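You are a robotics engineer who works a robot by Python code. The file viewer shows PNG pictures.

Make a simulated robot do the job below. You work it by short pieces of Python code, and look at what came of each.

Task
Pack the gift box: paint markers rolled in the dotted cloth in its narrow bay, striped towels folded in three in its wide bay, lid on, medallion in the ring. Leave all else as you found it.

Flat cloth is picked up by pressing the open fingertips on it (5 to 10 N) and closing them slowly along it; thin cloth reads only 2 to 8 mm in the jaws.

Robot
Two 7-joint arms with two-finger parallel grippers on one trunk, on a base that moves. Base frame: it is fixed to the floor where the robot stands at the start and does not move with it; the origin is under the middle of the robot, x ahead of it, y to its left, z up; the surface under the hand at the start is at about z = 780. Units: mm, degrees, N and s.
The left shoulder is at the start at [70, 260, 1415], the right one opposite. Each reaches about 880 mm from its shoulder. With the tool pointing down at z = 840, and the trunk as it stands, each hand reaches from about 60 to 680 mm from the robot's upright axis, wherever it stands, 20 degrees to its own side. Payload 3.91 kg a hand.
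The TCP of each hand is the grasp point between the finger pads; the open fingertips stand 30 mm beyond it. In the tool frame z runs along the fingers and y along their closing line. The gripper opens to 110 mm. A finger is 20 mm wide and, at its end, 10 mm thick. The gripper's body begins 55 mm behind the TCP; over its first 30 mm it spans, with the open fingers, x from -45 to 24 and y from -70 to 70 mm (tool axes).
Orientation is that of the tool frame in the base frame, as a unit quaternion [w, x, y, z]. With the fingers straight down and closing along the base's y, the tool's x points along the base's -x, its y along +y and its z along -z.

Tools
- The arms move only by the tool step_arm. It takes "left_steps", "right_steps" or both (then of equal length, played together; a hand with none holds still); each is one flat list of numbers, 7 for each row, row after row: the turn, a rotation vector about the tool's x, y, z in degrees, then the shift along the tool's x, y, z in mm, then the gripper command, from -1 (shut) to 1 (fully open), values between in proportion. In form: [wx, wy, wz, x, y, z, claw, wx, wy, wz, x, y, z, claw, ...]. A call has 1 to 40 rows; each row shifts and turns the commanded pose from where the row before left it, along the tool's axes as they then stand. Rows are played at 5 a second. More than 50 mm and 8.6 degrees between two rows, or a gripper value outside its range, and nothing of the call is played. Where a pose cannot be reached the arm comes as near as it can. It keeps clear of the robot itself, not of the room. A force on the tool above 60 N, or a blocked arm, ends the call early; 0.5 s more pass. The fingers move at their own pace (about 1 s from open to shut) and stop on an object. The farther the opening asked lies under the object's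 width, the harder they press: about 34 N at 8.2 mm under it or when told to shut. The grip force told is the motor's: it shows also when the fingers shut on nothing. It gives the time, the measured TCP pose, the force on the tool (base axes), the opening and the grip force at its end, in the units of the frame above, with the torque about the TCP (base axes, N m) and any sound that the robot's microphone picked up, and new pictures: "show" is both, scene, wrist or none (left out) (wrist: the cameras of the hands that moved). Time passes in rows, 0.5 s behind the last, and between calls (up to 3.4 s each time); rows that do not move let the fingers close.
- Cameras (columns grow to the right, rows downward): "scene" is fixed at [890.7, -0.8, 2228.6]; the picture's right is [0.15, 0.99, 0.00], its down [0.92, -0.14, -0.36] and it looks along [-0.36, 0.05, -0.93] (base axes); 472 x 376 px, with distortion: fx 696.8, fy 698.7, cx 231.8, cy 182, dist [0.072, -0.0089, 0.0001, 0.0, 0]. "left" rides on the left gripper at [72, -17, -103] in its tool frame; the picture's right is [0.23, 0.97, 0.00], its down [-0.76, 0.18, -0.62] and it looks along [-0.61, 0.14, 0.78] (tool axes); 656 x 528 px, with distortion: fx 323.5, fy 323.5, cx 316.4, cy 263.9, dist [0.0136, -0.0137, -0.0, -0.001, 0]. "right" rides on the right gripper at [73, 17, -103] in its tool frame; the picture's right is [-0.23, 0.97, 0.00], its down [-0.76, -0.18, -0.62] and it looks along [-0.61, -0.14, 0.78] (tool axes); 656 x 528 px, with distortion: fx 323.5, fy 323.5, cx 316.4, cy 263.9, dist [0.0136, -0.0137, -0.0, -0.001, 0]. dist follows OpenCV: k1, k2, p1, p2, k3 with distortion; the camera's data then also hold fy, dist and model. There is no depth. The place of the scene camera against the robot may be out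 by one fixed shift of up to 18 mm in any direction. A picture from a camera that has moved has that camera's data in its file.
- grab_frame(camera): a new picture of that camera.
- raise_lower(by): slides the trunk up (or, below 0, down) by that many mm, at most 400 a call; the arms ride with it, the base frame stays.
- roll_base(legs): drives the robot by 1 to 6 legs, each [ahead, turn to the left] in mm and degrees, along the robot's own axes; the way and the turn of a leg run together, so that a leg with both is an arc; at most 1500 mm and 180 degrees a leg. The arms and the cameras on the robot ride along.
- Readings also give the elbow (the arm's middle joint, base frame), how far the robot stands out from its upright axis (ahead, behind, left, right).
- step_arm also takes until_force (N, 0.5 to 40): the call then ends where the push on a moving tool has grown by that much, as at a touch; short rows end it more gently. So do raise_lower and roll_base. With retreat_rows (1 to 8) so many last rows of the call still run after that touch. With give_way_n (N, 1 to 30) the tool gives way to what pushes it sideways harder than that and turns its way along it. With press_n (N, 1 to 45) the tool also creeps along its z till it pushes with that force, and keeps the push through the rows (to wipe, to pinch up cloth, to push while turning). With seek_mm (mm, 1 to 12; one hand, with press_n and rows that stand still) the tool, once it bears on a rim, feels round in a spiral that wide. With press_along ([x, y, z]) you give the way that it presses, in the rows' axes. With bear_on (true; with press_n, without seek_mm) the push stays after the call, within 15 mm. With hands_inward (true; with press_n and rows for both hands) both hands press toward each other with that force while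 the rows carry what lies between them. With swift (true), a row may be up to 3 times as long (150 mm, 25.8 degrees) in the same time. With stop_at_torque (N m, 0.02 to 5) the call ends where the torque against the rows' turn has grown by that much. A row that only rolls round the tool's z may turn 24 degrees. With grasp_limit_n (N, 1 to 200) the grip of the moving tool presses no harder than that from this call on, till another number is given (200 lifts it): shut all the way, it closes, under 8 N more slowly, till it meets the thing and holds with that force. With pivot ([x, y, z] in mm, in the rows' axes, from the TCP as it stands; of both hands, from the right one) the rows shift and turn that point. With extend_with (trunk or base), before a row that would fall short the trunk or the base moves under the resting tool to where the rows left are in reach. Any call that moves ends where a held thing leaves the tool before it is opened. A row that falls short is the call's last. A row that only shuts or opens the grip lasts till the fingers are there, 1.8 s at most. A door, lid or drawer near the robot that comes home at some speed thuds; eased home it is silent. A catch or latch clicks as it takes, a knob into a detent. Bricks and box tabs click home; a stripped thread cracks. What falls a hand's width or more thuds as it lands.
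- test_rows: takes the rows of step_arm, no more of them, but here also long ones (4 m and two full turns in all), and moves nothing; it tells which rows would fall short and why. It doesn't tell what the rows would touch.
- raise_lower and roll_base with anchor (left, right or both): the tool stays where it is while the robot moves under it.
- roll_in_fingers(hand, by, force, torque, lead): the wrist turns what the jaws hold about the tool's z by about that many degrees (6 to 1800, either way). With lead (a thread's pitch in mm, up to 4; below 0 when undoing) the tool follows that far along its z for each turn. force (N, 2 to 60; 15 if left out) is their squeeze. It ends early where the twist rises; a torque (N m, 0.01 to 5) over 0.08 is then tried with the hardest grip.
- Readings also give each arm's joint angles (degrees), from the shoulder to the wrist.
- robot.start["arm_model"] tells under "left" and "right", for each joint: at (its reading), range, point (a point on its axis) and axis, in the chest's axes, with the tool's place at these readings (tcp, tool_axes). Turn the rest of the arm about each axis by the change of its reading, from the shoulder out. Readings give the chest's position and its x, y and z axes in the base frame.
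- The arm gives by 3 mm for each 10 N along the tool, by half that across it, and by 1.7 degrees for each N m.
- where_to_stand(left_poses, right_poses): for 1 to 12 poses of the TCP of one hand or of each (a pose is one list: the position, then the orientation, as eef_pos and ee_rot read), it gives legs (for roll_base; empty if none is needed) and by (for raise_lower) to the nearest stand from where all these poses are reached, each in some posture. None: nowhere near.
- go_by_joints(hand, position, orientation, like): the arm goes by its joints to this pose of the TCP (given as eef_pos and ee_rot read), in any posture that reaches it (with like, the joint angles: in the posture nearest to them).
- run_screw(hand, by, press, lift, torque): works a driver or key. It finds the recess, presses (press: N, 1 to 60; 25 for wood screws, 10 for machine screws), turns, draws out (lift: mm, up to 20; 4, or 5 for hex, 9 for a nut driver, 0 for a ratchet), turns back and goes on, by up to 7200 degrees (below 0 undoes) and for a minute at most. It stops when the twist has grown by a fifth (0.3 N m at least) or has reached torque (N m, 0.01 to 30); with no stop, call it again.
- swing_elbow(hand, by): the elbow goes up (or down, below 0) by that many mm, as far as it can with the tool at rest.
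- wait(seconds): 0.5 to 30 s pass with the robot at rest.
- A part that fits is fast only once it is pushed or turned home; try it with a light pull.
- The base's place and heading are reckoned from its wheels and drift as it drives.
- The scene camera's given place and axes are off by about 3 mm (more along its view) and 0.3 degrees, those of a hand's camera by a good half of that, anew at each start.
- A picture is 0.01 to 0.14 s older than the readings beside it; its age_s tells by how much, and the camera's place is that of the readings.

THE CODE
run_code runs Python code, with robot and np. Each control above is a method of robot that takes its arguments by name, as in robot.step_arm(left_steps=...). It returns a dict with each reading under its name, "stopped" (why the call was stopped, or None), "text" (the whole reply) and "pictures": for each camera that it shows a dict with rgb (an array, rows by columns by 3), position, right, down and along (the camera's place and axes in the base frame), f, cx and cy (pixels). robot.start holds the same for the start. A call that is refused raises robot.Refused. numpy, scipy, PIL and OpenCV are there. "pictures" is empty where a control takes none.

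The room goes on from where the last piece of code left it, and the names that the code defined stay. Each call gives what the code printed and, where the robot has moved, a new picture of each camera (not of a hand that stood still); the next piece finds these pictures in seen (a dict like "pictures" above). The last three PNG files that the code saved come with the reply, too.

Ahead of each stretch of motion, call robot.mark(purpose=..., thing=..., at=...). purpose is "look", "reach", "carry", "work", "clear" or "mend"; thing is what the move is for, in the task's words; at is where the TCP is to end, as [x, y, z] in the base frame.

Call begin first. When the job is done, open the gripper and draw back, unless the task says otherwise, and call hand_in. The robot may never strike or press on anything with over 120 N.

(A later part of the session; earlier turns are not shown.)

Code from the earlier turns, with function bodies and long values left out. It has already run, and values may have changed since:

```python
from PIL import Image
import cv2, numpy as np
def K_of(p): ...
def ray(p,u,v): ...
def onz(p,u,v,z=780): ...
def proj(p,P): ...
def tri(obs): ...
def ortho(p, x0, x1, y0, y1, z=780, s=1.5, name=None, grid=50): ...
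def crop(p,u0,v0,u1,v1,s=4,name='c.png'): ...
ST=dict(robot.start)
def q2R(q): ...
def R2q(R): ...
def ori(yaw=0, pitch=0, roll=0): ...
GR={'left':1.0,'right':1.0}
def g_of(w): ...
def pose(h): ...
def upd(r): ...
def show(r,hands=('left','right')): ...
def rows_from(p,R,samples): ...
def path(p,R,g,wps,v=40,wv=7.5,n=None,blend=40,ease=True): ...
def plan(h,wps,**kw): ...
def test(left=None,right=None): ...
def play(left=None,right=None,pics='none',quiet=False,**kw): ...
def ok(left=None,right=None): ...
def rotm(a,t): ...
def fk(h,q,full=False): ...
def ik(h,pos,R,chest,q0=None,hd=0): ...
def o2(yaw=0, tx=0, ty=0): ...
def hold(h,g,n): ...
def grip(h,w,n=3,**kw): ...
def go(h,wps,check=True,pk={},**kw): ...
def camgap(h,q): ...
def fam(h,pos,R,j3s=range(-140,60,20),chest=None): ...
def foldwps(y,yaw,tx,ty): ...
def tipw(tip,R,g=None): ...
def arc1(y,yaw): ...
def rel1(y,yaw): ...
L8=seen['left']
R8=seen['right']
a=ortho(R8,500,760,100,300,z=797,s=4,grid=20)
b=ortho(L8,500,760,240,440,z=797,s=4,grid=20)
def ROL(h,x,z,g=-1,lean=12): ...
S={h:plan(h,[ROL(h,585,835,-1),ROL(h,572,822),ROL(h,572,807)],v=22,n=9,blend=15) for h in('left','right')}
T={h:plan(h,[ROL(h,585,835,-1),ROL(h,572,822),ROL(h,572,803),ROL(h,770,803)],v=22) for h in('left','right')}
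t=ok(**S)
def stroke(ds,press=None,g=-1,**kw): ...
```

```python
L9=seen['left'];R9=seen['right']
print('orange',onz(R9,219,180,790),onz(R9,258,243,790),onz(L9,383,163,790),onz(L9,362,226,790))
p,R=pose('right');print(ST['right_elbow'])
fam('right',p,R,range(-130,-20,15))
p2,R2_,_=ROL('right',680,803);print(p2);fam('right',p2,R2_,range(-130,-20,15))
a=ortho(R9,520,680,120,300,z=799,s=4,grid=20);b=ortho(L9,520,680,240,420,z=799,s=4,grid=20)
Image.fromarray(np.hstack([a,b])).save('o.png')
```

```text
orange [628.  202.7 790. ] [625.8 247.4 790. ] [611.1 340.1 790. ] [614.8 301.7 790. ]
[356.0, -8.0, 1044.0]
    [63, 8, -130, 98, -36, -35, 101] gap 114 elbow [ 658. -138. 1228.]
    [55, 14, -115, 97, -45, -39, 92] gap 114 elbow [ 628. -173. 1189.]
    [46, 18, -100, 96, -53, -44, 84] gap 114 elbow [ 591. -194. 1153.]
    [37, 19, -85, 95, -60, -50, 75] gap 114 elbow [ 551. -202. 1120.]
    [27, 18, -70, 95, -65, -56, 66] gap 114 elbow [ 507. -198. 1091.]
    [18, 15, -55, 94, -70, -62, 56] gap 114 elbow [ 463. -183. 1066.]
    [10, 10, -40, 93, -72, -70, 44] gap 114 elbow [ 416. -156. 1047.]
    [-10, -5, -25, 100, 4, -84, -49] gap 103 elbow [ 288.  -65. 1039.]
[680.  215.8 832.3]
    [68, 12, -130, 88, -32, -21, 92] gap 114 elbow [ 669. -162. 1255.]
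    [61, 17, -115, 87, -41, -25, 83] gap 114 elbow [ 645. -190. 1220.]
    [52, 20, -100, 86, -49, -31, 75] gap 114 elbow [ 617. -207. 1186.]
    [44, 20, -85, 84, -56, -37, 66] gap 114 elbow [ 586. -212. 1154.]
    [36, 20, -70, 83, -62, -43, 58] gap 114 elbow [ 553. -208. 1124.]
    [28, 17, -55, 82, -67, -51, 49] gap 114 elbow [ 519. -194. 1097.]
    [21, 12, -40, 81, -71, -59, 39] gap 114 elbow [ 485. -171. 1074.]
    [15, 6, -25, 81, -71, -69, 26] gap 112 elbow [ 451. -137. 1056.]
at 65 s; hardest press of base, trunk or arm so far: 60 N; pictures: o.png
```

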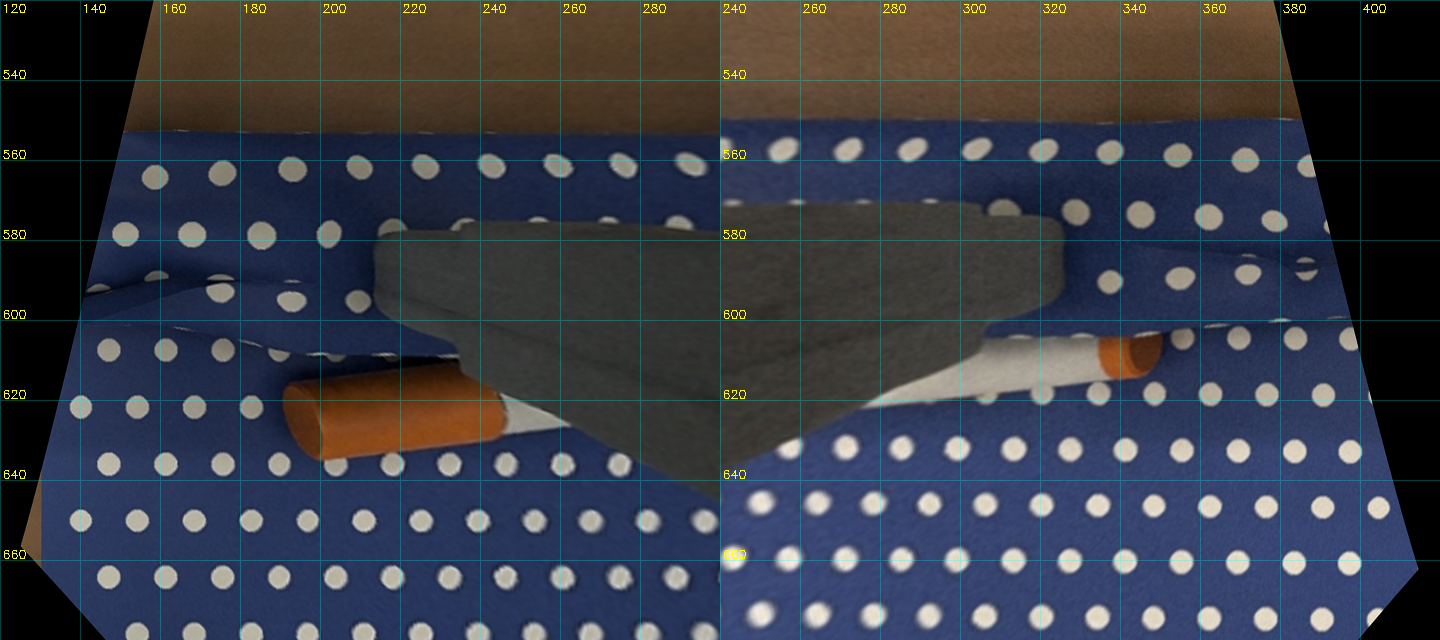

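```python
def CL(h,x,y,z,g=None,lean=12,tx=0):
    return tipw([x,y,z],o2(90 if h=='right' else -90,tx,lean if h=='right' else -lean),g)
robot.mark(purpose='mend',thing='dotted cloth',at=[590,170,850])
S={'right':plan('right',[CL('right',586.5,221,815),CL('right',600,170,826,g_of(45),18)],v=15,n=7,blend=8),
   'left':plan('left',[CL('left',587,315,815),CL('left',600,375,826,g_of(45),18)],v=15,n=7,blend=8)}
t=ok(**S);print(t)
if 'every row' in t:
    r=play(**S)
    r=upd(robot.swing_elbow(hand='right',by=90));show(r,['right']);print(r['right_elbow'])
```

```text
right hand would fall short: row 6, 7 (row 6: the arm would meet the robot's body; short by 10.0 mm and 1.0 degrees; another posture of the arm reaches the last pose; with extend_with the robot looks for a place from which the rows are in reach)
at 65 s; hardest press of base, trunk or arm so far: 60 N; pictures: scene
```

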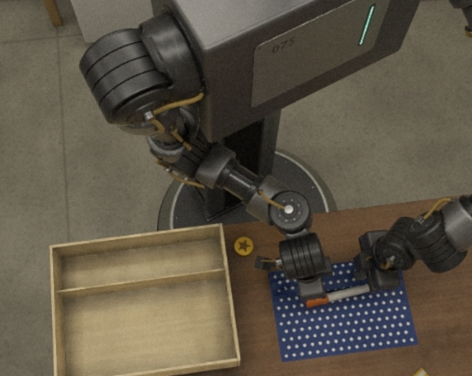

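```python
def W(h,q):
    P,Rt,pts,ax=fk(h,q,True);Rc=np.array(ST['chest axes']).T;c=np.array(ST['chest position'])
    return Rc@P+c,Rc@Rt,pts@Rc.T+c
def jsim(h,q0,q1,n=8):
    for t in np.linspace(0,1,n+1):
        P,Rt,pts=W(h,np.array(q0)*(1-t)+np.array(q1)*t);print(np.round(P),'tip',np.round(P+30*Rt[:,2]),'z',np.round(Rt[:,2]*100),'y',np.round(Rt[:,1]*100),'elb',np.round(pts[3]))
p,R,_=CL('right',600,165,835,None,18)
F=fam('right',p,R,[-100,-85,-70,-55])
q0,e=ik('right',CL('right',586,215,835)[0],CL('right',586,215,835)[1],ST['chest position'],ST['right_joint angles'],hd=20.8);print(q0,e)
jsim('right',q0,F[1])
```

```text
[46, 32, -100, 110, -42, -44, 74] gap 114 elbow [ 567. -284. 1176.]
    [36, 33, -85, 109, -50, -46, 69] gap 114 elbow [ 528. -289. 1146.]
    [26, 32, -70, 108, -58, -49, 63] gap 114 elbow [ 489. -284. 1117.]
    [17, 29, -55, 108, -66, -53, 57] gap 114 elbow [ 449. -267. 1090.]
[ -7.7  -2.7 -36.1 104.6  42.8 -90.  -77. ] 0.00044194518753441005
[586. 208. 864.] tip [586. 215. 835.] z [  0.  21. -98.] y [-100.    0.   -0.] elb [ 380.  -42. 1037.]
[626. 237. 887.] tip [631. 244. 858.] z [ 17.  24. -96.] y [-98.   2. -18.] elb [ 421.  -56. 1035.]
[648. 267. 909.] tip [657. 276. 881.] z [ 30.  31. -90.] y [-95.   3. -31.] elb [ 463.  -69. 1037.]
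[654. 290. 924.] tip [664. 303. 899.] z [ 36.  40. -84.] y [-93.   4. -38.] elb [ 503.  -83. 1045.]
[646. 303. 929.] tip [656. 317. 905.] z [ 35.  49. -80.] y [-92.   3. -38.] elb [ 542.  -98. 1057.]
[630. 297. 921.] tip [639. 313. 898.] z [ 28.  53. -80.] y [-94.  -0. -34.] elb [ 579. -113. 1074.]
[614. 272. 904.] tip [620. 287. 879.] z [ 19.  53. -83.] y [-97.  -4. -25.] elb [ 612. -130. 1095.]
[603. 224. 882.] tip [606. 237. 856.] z [  9.  45. -89.] y [-99.  -5. -12.] elb [ 642. -147. 1119.]
[600. 156. 864.] tip [600. 165. 835.] z [  0.  31. -95.] y [-100.   -0.    0.] elb [ 667. -166. 1146.]
at 65 s; hardest press of base, trunk or arm so far: 60 N; pictures: none, as the robot has not moved
```

```python
S={'right':plan('right',[CL('right',586.5,220,812),CL('right',586.5,205,824,g_of(30),16)],v=15,n=5,blend=5),
   'left':plan('left',[CL('left',587,316,812),CL('left',595,372,826,g_of(30),18)],v=20,n=5,blend=5)}
t=ok(**S);print(t)
if 'every row' in t:
    r=play(**S)
    r=upd(robot.swing_elbow(hand='right',by=90));show(r,['right']);print(r['right_elbow'])
```

```text
every row is in reach
t 68.3 stopped: None
left [595.7, 380.2, 854.0] z [-0.0, -0.3, -0.95] y [1.0, 0.003, -0.002] F [0.2, -0.3, 0.1] T [0.04, 0.02, -0.01] w 29.9 gf 0.0 J [61.1, 20.9, -111.0, 89.0, -44.7, -13.1, 40.5]
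right [586.9, 196.2, 852.3] z [0.0, 0.27, -0.96] y [-1.0, 0.001, 0.0] F [-0.8, -0.2, 0.1] T [0.03, -0.11, -0.02] w 29.9 gf 0.1 J [-11.8, -9.5, -4.2, 103.7, -51.0, -84.2, -16.4]
t 71.0 stopped: None
right [586.6, 196.7, 852.5] z [-0.0, 0.28, -0.96] y [-1.0, -0.003, -0.0] F [-1.2, -0.5, 0.2] T [0.07, -0.16, -0.03] w 29.9 gf 0.0 J [38.0, 25.0, -87.5, 103.7, -53.9, -48.2, 74.1]
[669.0, -112.0, 1134.0]
at 71 s; hardest press of base, trunk or arm so far: 60 N; pictures: scene, right, left
```

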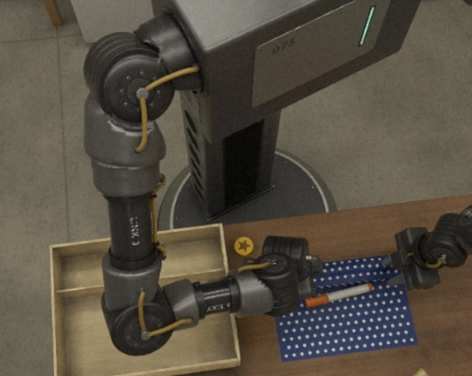

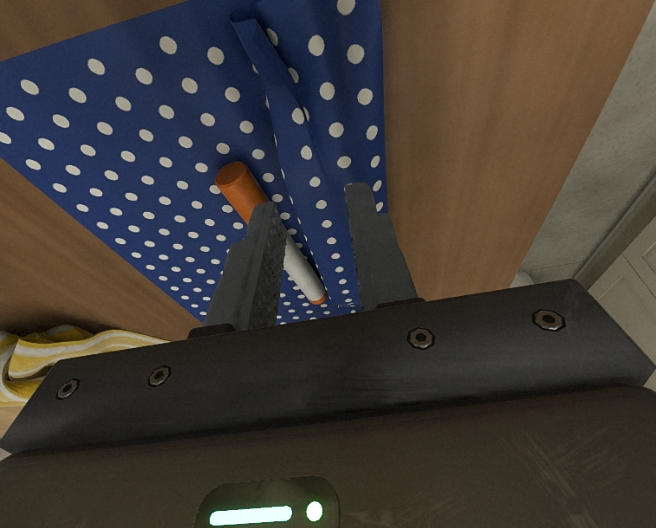

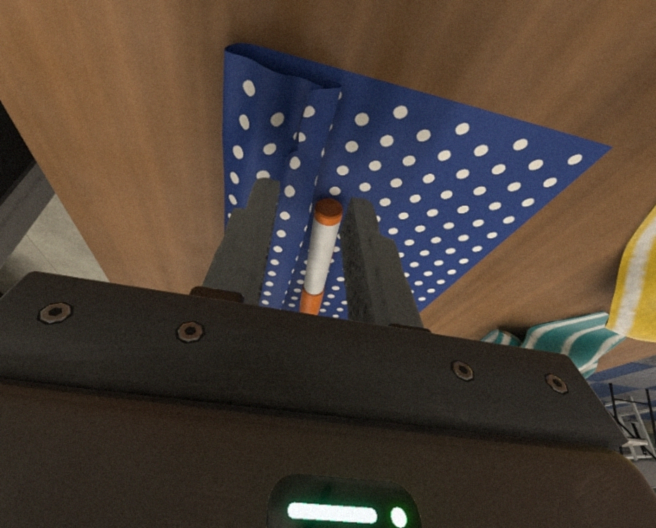

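```python
L10=seen['left'];R10=seen['right']
crop(L10,205,25,385,245,6,'c.png');crop(R10,200,0,400,220,6,'c2.png')
a=ortho(R10,520,680,110,290,z=795,s=4,grid=20);b=ortho(L10,520,680,250,430,z=795,s=4,grid=20)
Image.fromarray(np.hstack([a,b])).save('o.png')
```

```text
at 71 s; hardest press of base, trunk or arm so far: 60 N; pictures: c.png, c2.png, o.png
```

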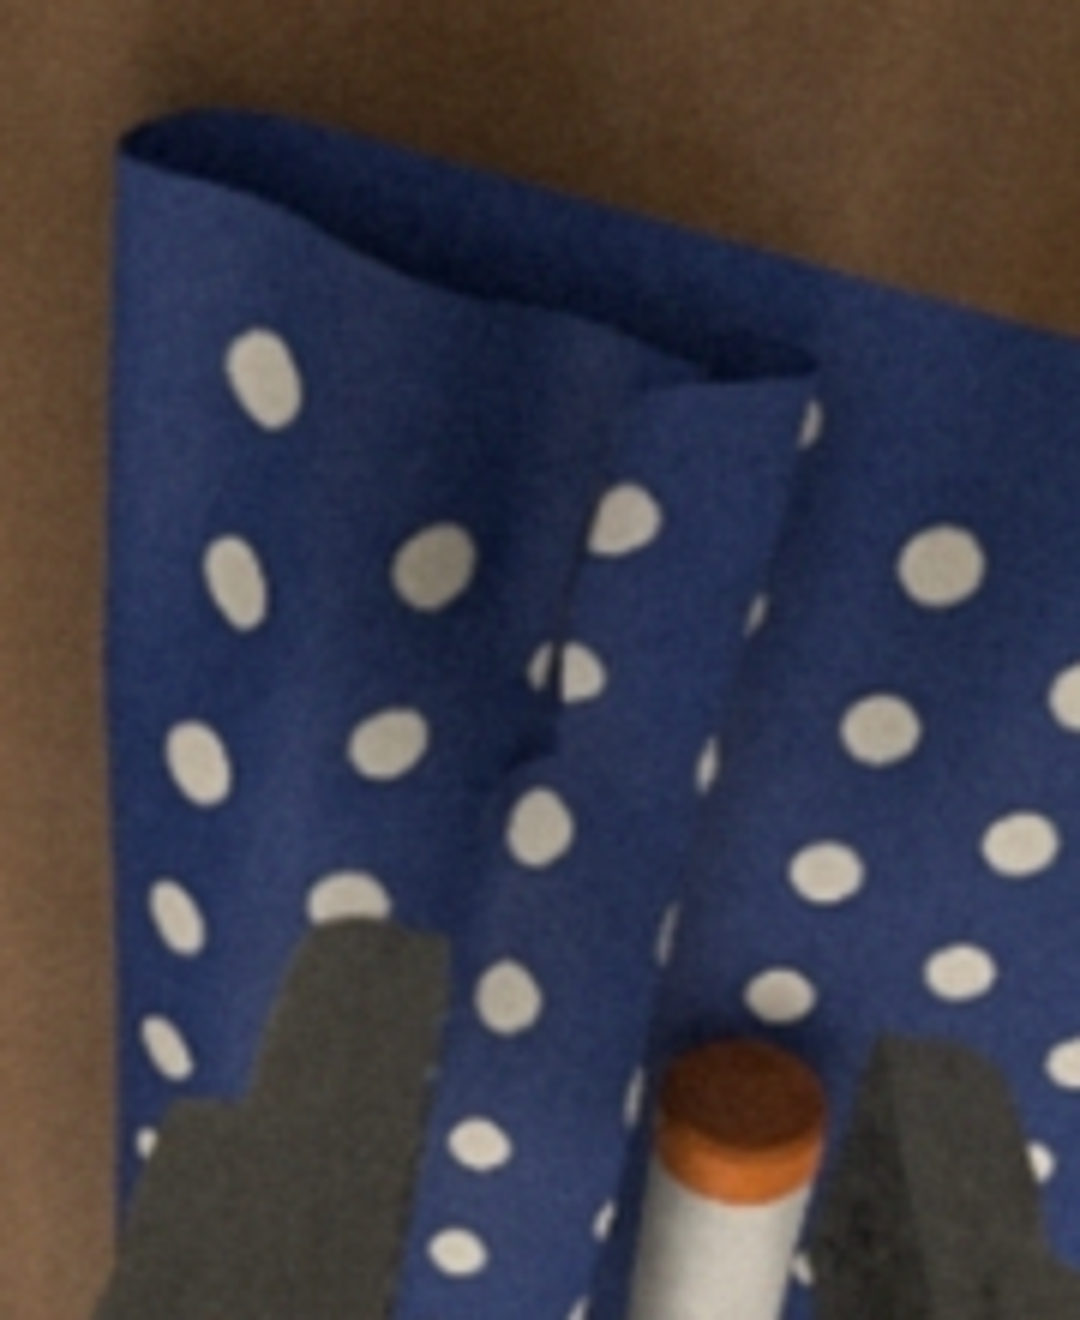

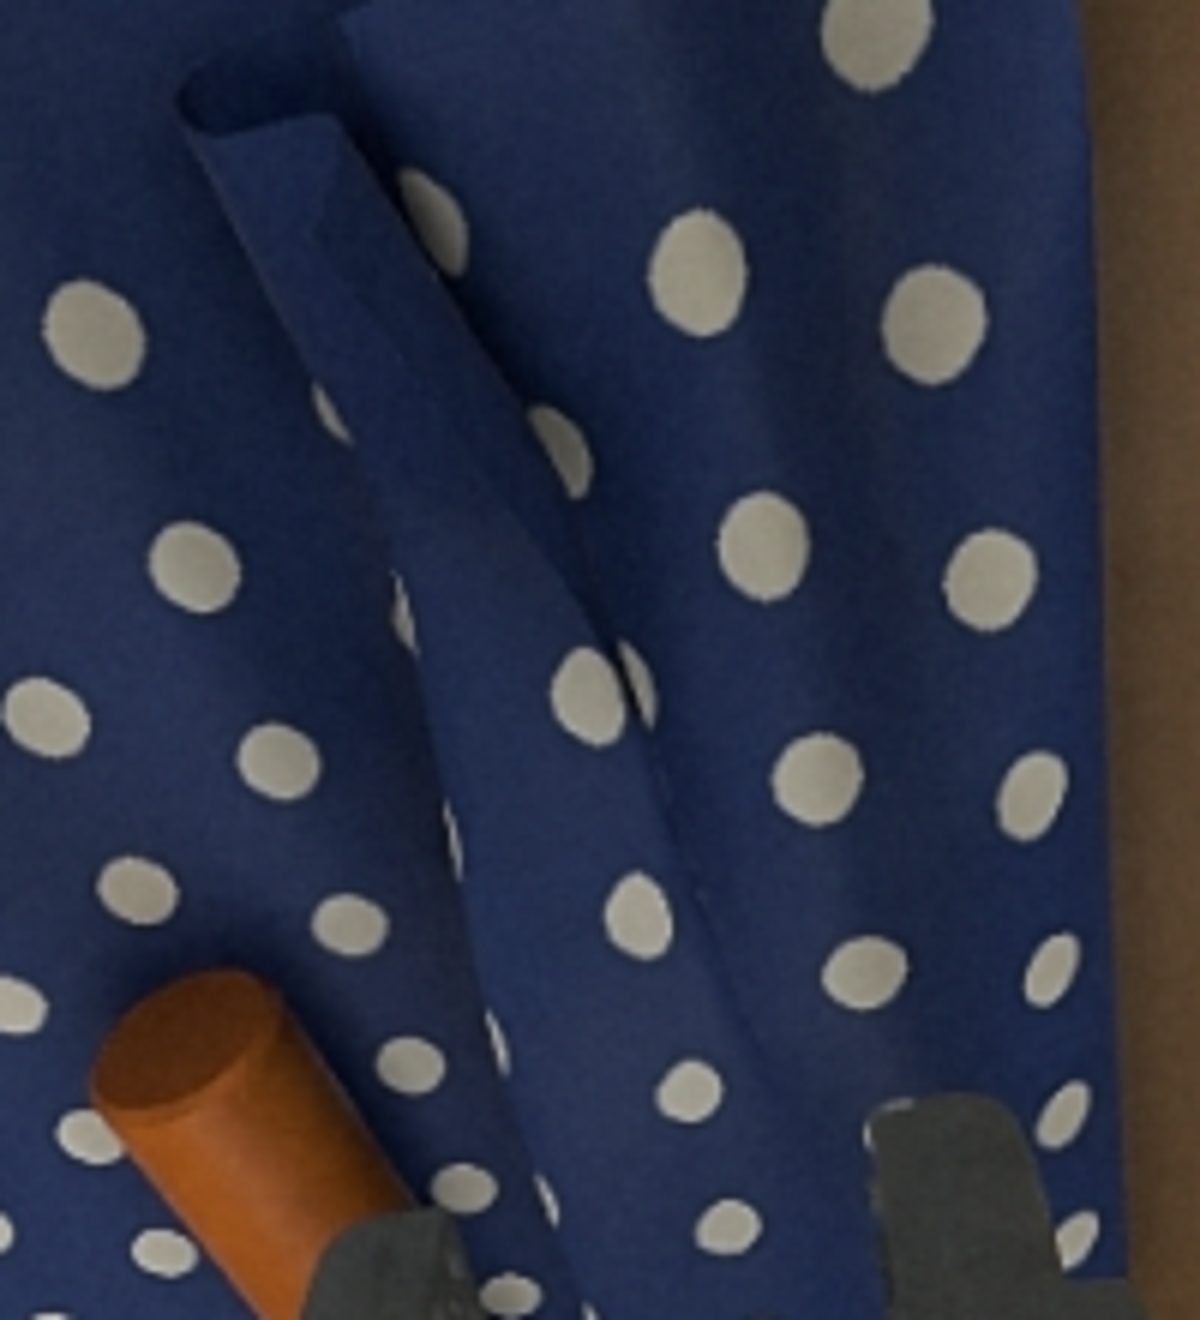

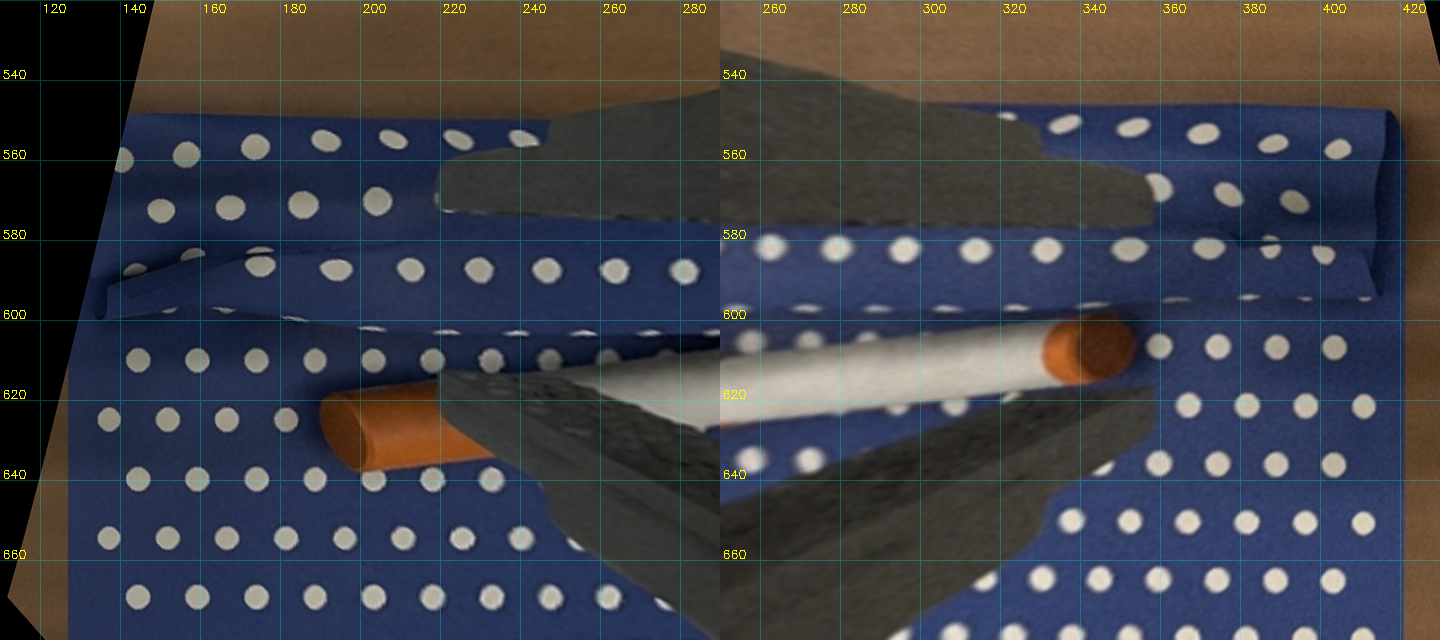

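```python
robot.mark(purpose='mend',thing='orange paint marker',at=[618,322,817])
S={h:plan(h,[ROL(h,658,822,g_of(13)),ROL(h,658,788)],v=22,n=8,blend=15) for h in('left','right')}
t=ok(**S);print(t)
if 'every row' in t:
    r=play(**S)
    S={h:plan(h,[ROL(h,618,788,g_of(13))],v=4,n=12) for h in('left','right')}
    t=ok(**S);print(t)
    if 'every row' in t: r=play(**S)
    print(r['left_elbow'],r['right_elbow'])
    crop(robot.grab_frame(camera='scene')['pictures']['scene'],255,230,445,376,6,'c.png')
```

```text
every row is in reach
t 73.2 stopped: None
left [657.8, 322.7, 818.4] z [0.0, -0.22, -0.98] y [1.0, 0.0, 0.0] F [0.3, 0.0, 0.3] T [0.01, 0.04, 0.0] w 0.0 gf 24.0 J [59.4, 3.8, -112.7, 66.8, -47.1, -9.6, 40.6]
right [658.2, 215.0, 816.9] z [-0.0, 0.2, -0.98] y [-1.0, 0.004, 0.003] F [-0.7, -0.7, 0.0] T [0.09, -0.09, -0.01] w 0.0 gf 26.7 J [42.4, 19.8, -87.0, 84.6, -53.4, -38.2, 66.5]
every row is in reach
t 75.9 stopped: None
left [618.4, 322.0, 817.4] z [0.0, -0.21, -0.98] y [1.0, 0.003, 0.003] F [0.3, 0.5, 0.1] T [-0.06, 0.02, -0.01] w 12.0 gf 0.0 J [58.0, 7.6, -112.7, 76.3, -47.0, -16.4, 43.8]
right [618.0, 216.7, 816.7] z [-0.0, 0.21, -0.98] y [-1.0, 0.001, 0.002] F [-0.5, -0.2, 0.5] T [0.01, -0.09, -0.02] w 12.0 gf 0.0 J [39.5, 19.4, -87.7, 89.5, -53.1, -43.3, 69.3]
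[520.0, 551.0, 1203.0] [670.0, -75.0, 1131.0]
at 76 s; hardest press of base, trunk or arm so far: 60 N; pictures: scene, right, left, c.png
```

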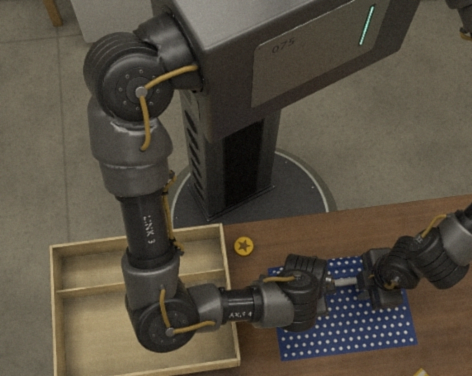

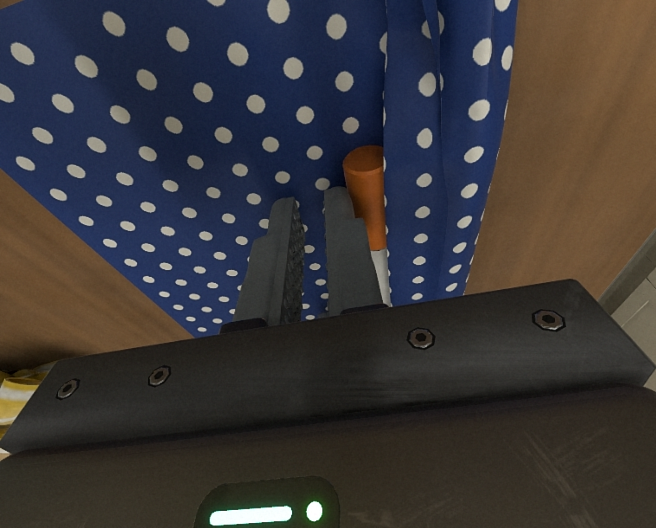

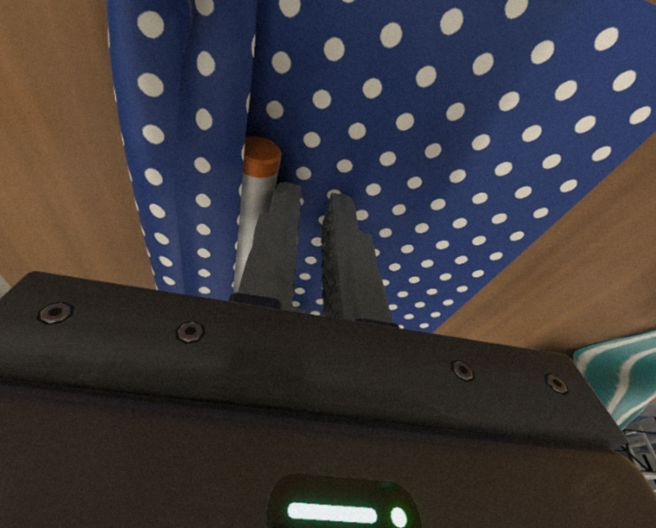

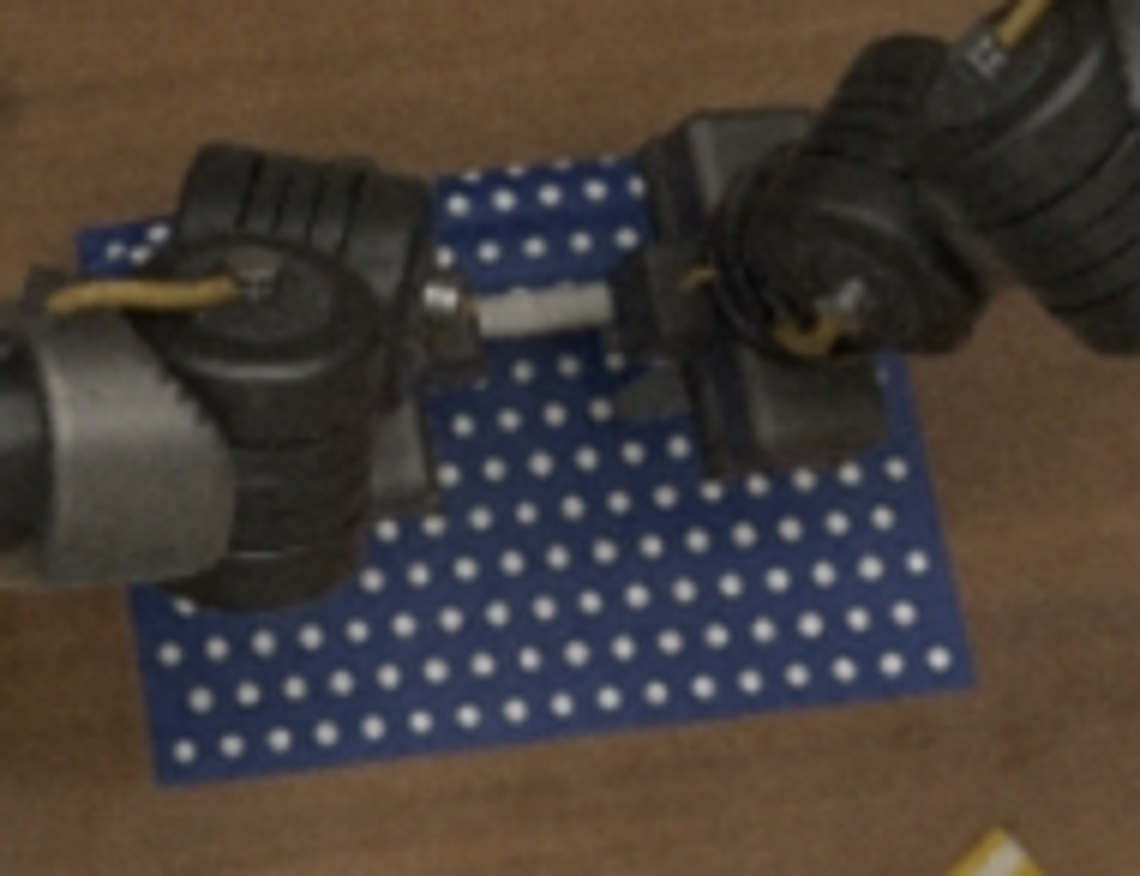

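```python
L11=seen['left'];R11=seen['right']
a=ortho(R11,520,640,140,320,z=800,s=4,grid=20);b=ortho(L11,520,640,220,400,z=800,s=4,grid=20)
Image.fromarray(np.hstack([a,b])).save('o.png')
print(onz(R11,365,162,790),onz(L11,262,150,790),R11['position'],L11['position'])
```

```text
[593.2 201.7 790. ] [591.2 342.6 790. ] [601.1 124.3 902.3] [601.4 414.5 902.5]
at 76 s; hardest press of base, trunk or arm so far: 60 N; pictures: o.png
```

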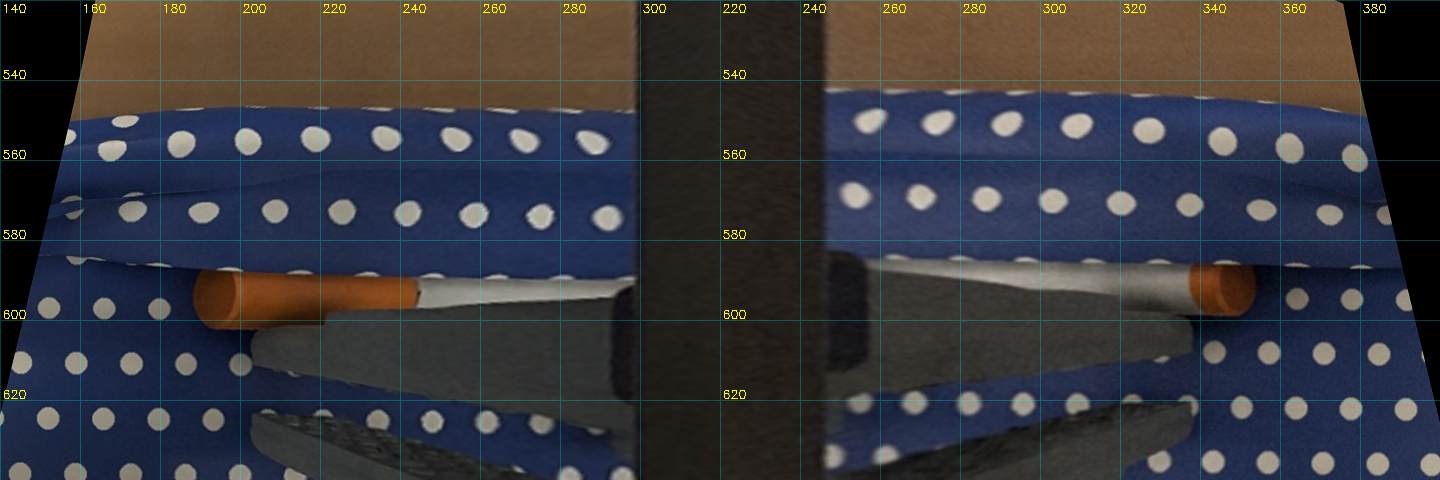

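```python
robot.mark(purpose='mend',thing='dotted cloth',at=[581,322,832])
def RT(h,x,z,w,tx=0,lean=12):
    return tipw([x,222 if h=='right' else 316,z],o2(90 if h=='right' else -90,tx,lean if h=='right' else -lean),g_of(w))
S={h:plan(h,[RT(h,622,795,12),RT(h,618,816,12),RT(h,563,818,12,2),RT(h,563,805.5,12,2)],v=14,n=10,blend=8) for h in('left','right')}
t=ok(**S);print(t)
if 'every row' in t:
    r=play(**S)
    print(r['left_elbow'],r['right_elbow'])
    r=stroke([0,0,0,0],press=4,g=g_of(12))
```

```text
every row is in reach
t 78.5 stopped: None
left [560.7, 322.9, 834.3] z [0.03, -0.21, -0.98] y [0.999, 0.004, 0.034] F [0.3, 0.0, 0.0] T [0.01, 0.04, -0.01] w 12.0 gf 0.0 J [57.3, 13.4, -113.9, 92.4, -46.6, -27.3, 49.6]
right [561.5, 215.8, 835.2] z [0.03, 0.2, -0.98] y [-1.0, -0.001, -0.031] F [-0.8, -0.5, 0.1] T [0.07, -0.1, 0.0] w 12.0 gf 0.1 J [37.2, 17.6, -89.8, 98.5, -59.0, -53.1, 80.2]
[500.0, 585.0, 1201.0] [656.0, -67.0, 1120.0]
t 79.8 stopped: None
left [562.1, 321.8, 831.7] z [0.03, -0.21, -0.98] y [0.999, 0.004, 0.034] F [0.3, 1.0, 5.4] T [0.01, 0.06, -0.01] w 12.0 gf 0.1 J [57.0, 13.2, -113.9, 91.5, -46.3, -27.1, 49.1]
right [562.4, 216.0, 832.0] z [0.03, 0.2, -0.98] y [-1.0, -0.001, -0.031] F [-0.4, -1.3, 3.8] T [0.04, -0.06, 0.0] w 12.0 gf 0.1 J [37.1, 17.5, -90.0, 97.7, -57.9, -52.9, 79.1]
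left_mean force [0.26, 0.53, 2.01]
right_mean force [-0.67, -0.73, 1.46]
at 80 s; hardest press of base, trunk or arm so far: 60 N; pictures: scene, right, left
```

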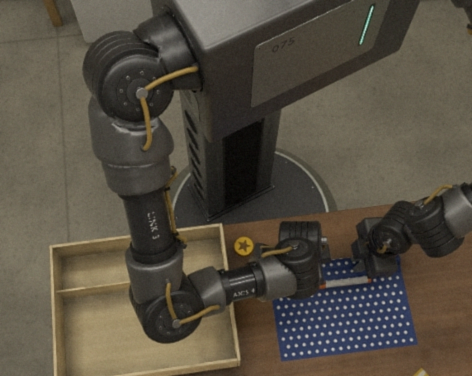

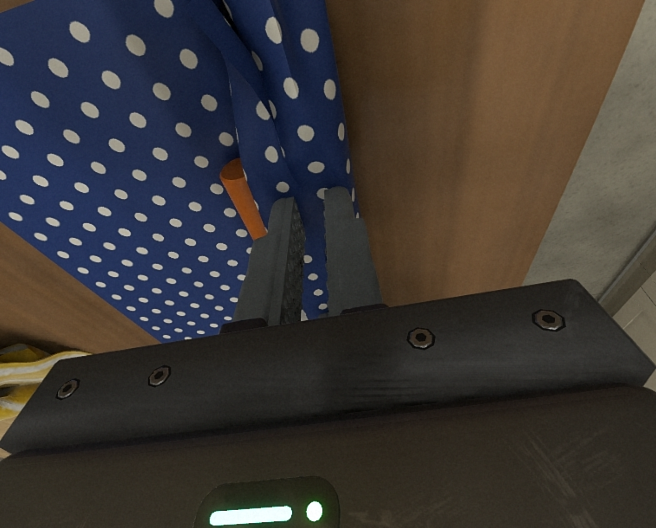

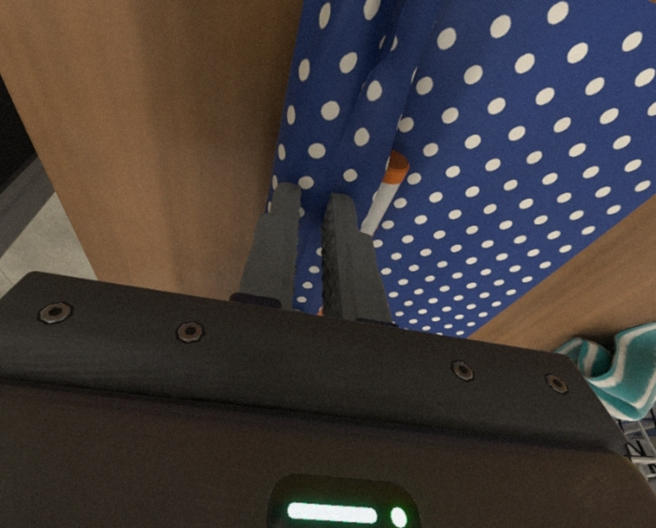

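```python
L=[];Rr=[]
ws=[16,20,24,28,32,36,40,44,48,52,52]
rot=[.5,.4,.3,.2,.1,0,0,0,0,0,0]
for i,w in enumerate(ws):
    d=2.0 if i>0 else 0.5
    L+=[rot[i],0,0,0,d,0,g_of(w)];Rr+=[-rot[i],0,0,0,-d,0,g_of(w)]
r=upd(robot.step_arm(left_steps=L,right_steps=Rr,press_n=4));GR['left']=GR['right']=g_of(52);show(r)
L12=robot.grab_frame(camera='left')['pictures']['left'];R12=robot.grab_frame(camera='right')['pictures']['right']
a=ortho(R12,520,640,140,320,z=800,s=4,grid=20);b=ortho(L12,520,640,220,400,z=800,s=4,grid=20)
Image.fromarray(np.hstack([a,b])).save('o.png')
```

```text
t 82.7 stopped: None
left [582.9, 321.4, 831.4] z [0.0, -0.21, -0.98] y [1.0, -0.004, 0.002] F [1.0, -0.3, 6.0] T [0.01, 0.18, 0.0] w 52.2 gf 0.0 J [58.0, 11.0, -112.8, 86.3, -48.4, -21.9, 48.0]
right [583.2, 216.1, 831.8] z [0.0, 0.21, -0.98] y [-1.0, -0.004, -0.003] F [-0.2, -0.3, 3.4] T [0.01, -0.03, -0.01] w 51.5 gf 0.1 J [38.5, 18.6, -88.6, 95.6, -57.6, -48.4, 76.5]
at 83 s; hardest press of base, trunk or arm so far: 60 N; pictures: scene, right, left, o.png
```

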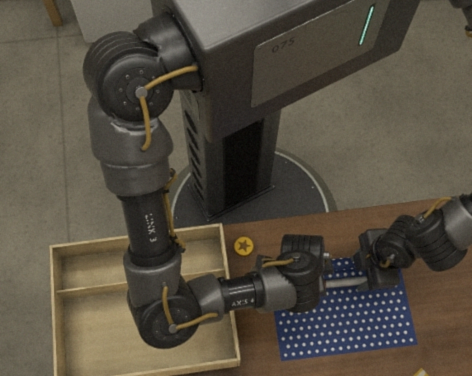

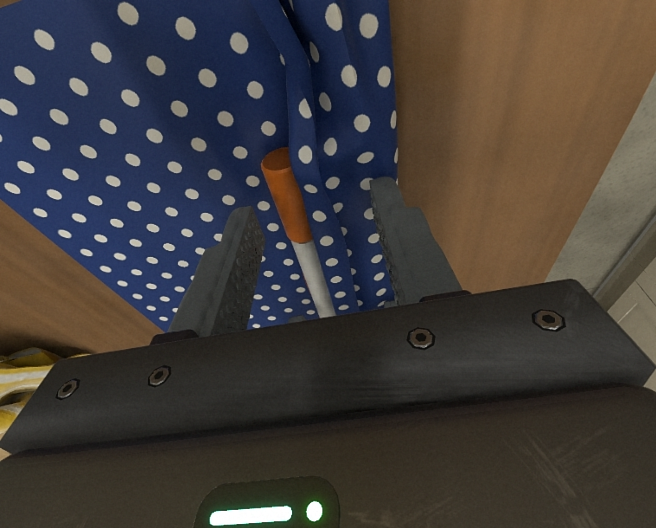

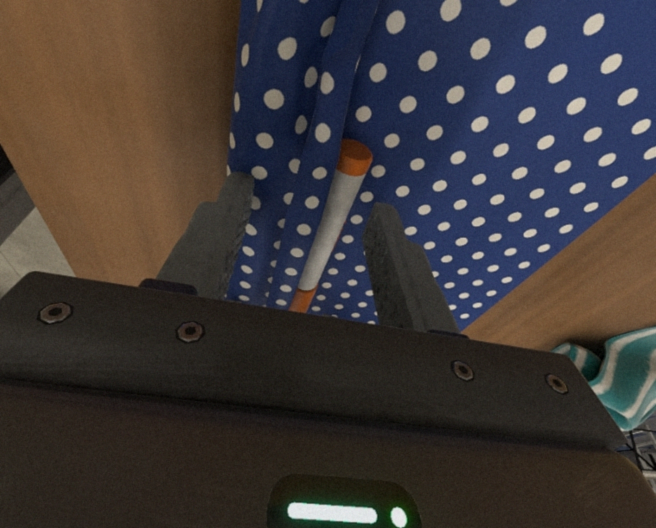

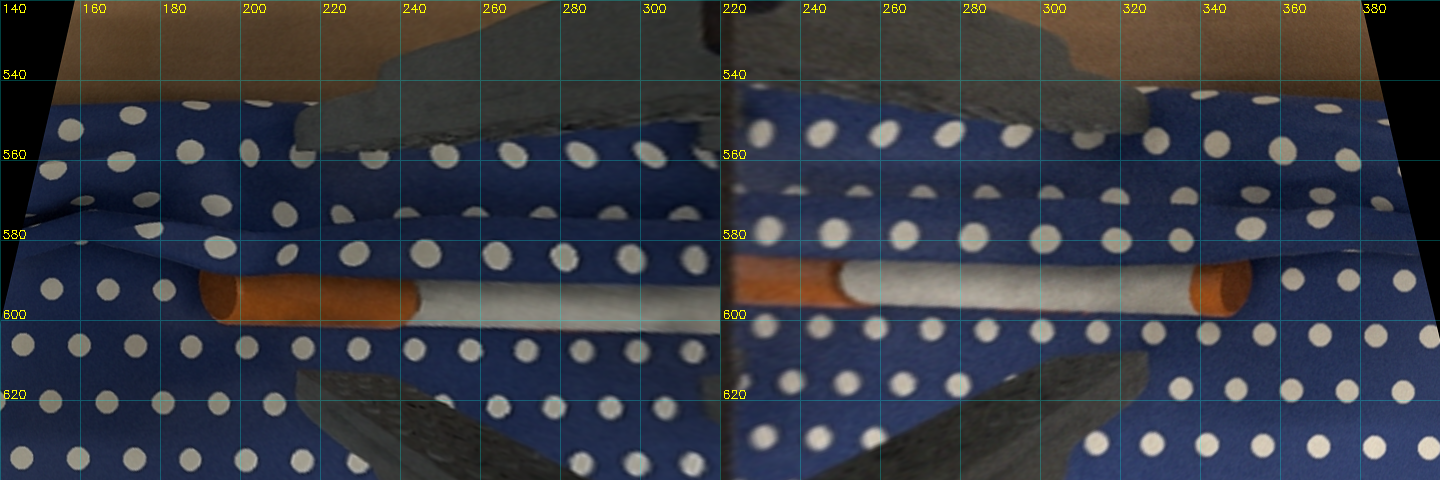

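```python
robot.mark(purpose='mend',thing='dotted cloth',at=[584,322,832])
S={h:plan(h,[RT(h,583,820,52),RT(h,558,821,0,1),RT(h,558,805,0,0.5)],v=10,n=9,blend=6) for h in('left','right')}
t=ok(**S);print(t)
if 'every row' in t:
    r=play(**S)
    L=[];Rr=[]
    ws=[0,0,0,0,5,10,15,20,25,30,35,40,45,50,55,55]
    for i,w in enumerate(ws):
        d=2.5 if i>4 else 0
        L+=[0,0,0,0,d,0,g_of(w)];Rr+=[0,0,0,0,-d,0,g_of(w)]
    r=upd(robot.step_arm(left_steps=L,right_steps=Rr,press_n=4));GR['left']=GR['right']=g_of(55);show(r)
    L12=robot.grab_frame(camera='left')['pictures']['left'];R12=robot.grab_frame(camera='right')['pictures']['right']
    a=ortho(R12,520,640,140,320,z=800,s=4,grid=20);b=ortho(L12,520,640,220,400,z=800,s=4,grid=20)
    Image.fromarray(np.hstack([a,b])).save('o.png')
```

```text
every row is in reach
t 85.0 stopped: None
left [557.0, 322.1, 832.4] z [0.02, -0.21, -0.98] y [1.0, 0.0, 0.017] F [0.7, -0.2, 0.4] T [0.03, 0.08, -0.02] w 0.0 gf 25.2 J [56.5, 13.6, -112.9, 92.0, -47.7, -26.9, 49.2]
right [557.0, 215.6, 832.7] z [0.02, 0.2, -0.98] y [-1.0, -0.002, -0.019] F [-1.0, -0.4, 0.3] T [0.05, -0.15, -0.02] w 0.0 gf 26.1 J [36.5, 17.6, -89.4, 98.2, -58.6, -52.9, 79.4]
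t 89.0 stopped: None
left [584.1, 321.4, 829.5] z [0.01, -0.21, -0.98] y [1.0, 0.001, 0.013] F [0.1, 0.1, 0.3] T [-0.02, 0.03, -0.01] w 55.2 gf 0.0 J [57.1, 11.3, -111.7, 86.0, -48.4, -22.9, 47.0]
right [584.2, 216.7, 831.8] z [0.01, 0.21, -0.98] y [-1.0, 0.001, -0.011] F [-1.9, -1.0, 4.4] T [0.06, 0.02, -0.01] w 55.0 gf 0.2 J [38.1, 18.6, -88.0, 95.6, -57.5, -49.1, 76.1]
at 89 s; hardest press of base, trunk or arm so far: 60 N; pictures: scene, right, left, o.png
```

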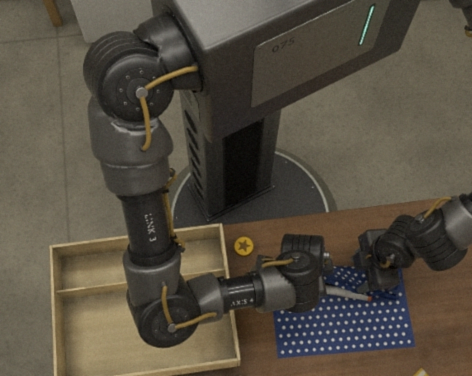

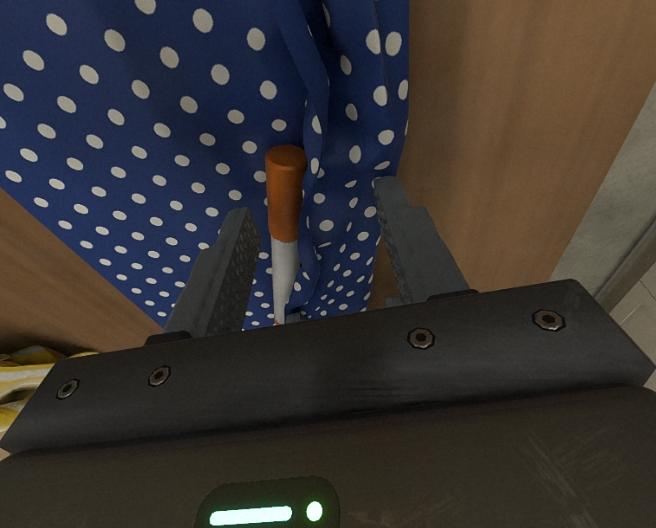

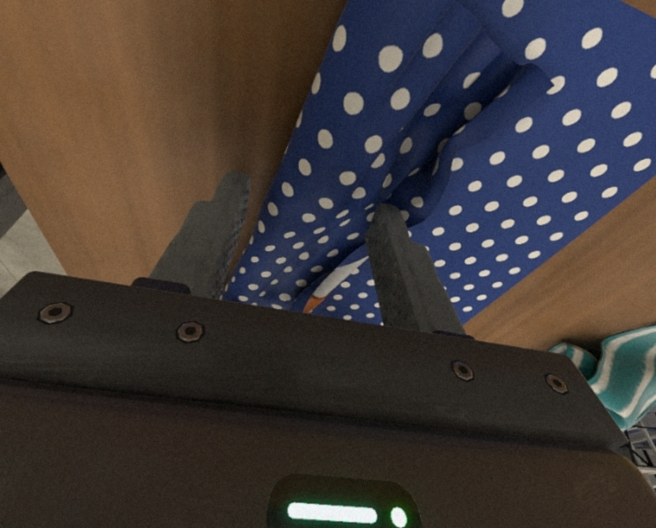

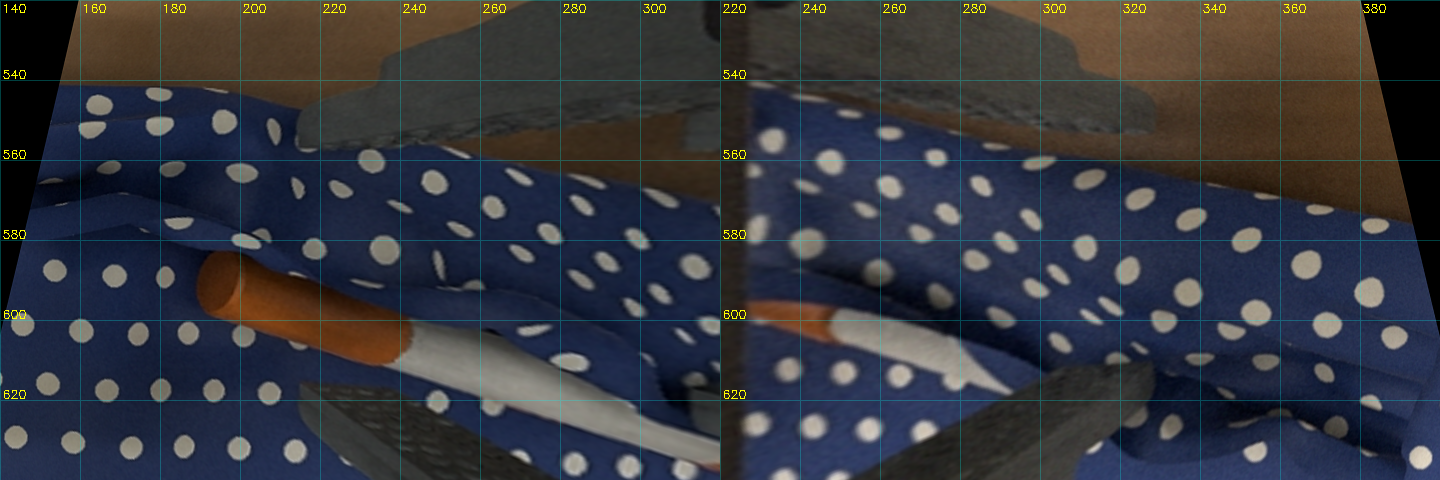

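```python
robot.mark(purpose='mend',thing='dotted cloth',at=[600,390,880])
S={'right':plan('right',[CL('right',584,221,820),CL('right',595,165,850,g_of(40),8)],v=22,n=7,blend=10),
   'left':plan('left',[CL('left',584,316,820),CL('left',605,385,850,g_of(40),8)],v=22,n=7,blend=10)}
t=ok(**S);print(t)
if 'every row' in t:
    r=play(**S)
    G={c:robot.grab_frame(camera=c)['pictures'][c] for c in('left','right','scene')}
    a=ortho(G['right'],510,750,110,330,z=795,s=3.3,grid=20);b=ortho(G['left'],510,750,220,440,z=795,s=3.3,grid=20)
    Image.fromarray(np.hstack([a,b])).save('o.png');crop(G['scene'],255,230,445,376,6,'c.png')
```

```text
every row is in reach
t 90.9 stopped: None
left [604.9, 389.7, 879.1] z [0.01, -0.14, -0.99] y [1.0, 0.002, 0.007] F [0.0, 0.0, 0.5] T [0.02, -0.01, 0.0] w 41.2 gf 0.0 J [64.5, 17.7, -109.8, 92.2, -55.8, -20.4, 49.2]
right [595.5, 160.8, 878.6] z [0.0, 0.14, -0.99] y [-1.0, 0.002, -0.001] F [-0.6, -0.3, 0.4] T [0.03, -0.08, -0.01] w 40.9 gf 0.0 J [45.9, 23.8, -92.1, 108.4, -71.6, -45.9, 95.4]
at 91 s; hardest press of base, trunk or arm so far: 60 N; pictures: scene, right, left, o.png, c.png
```

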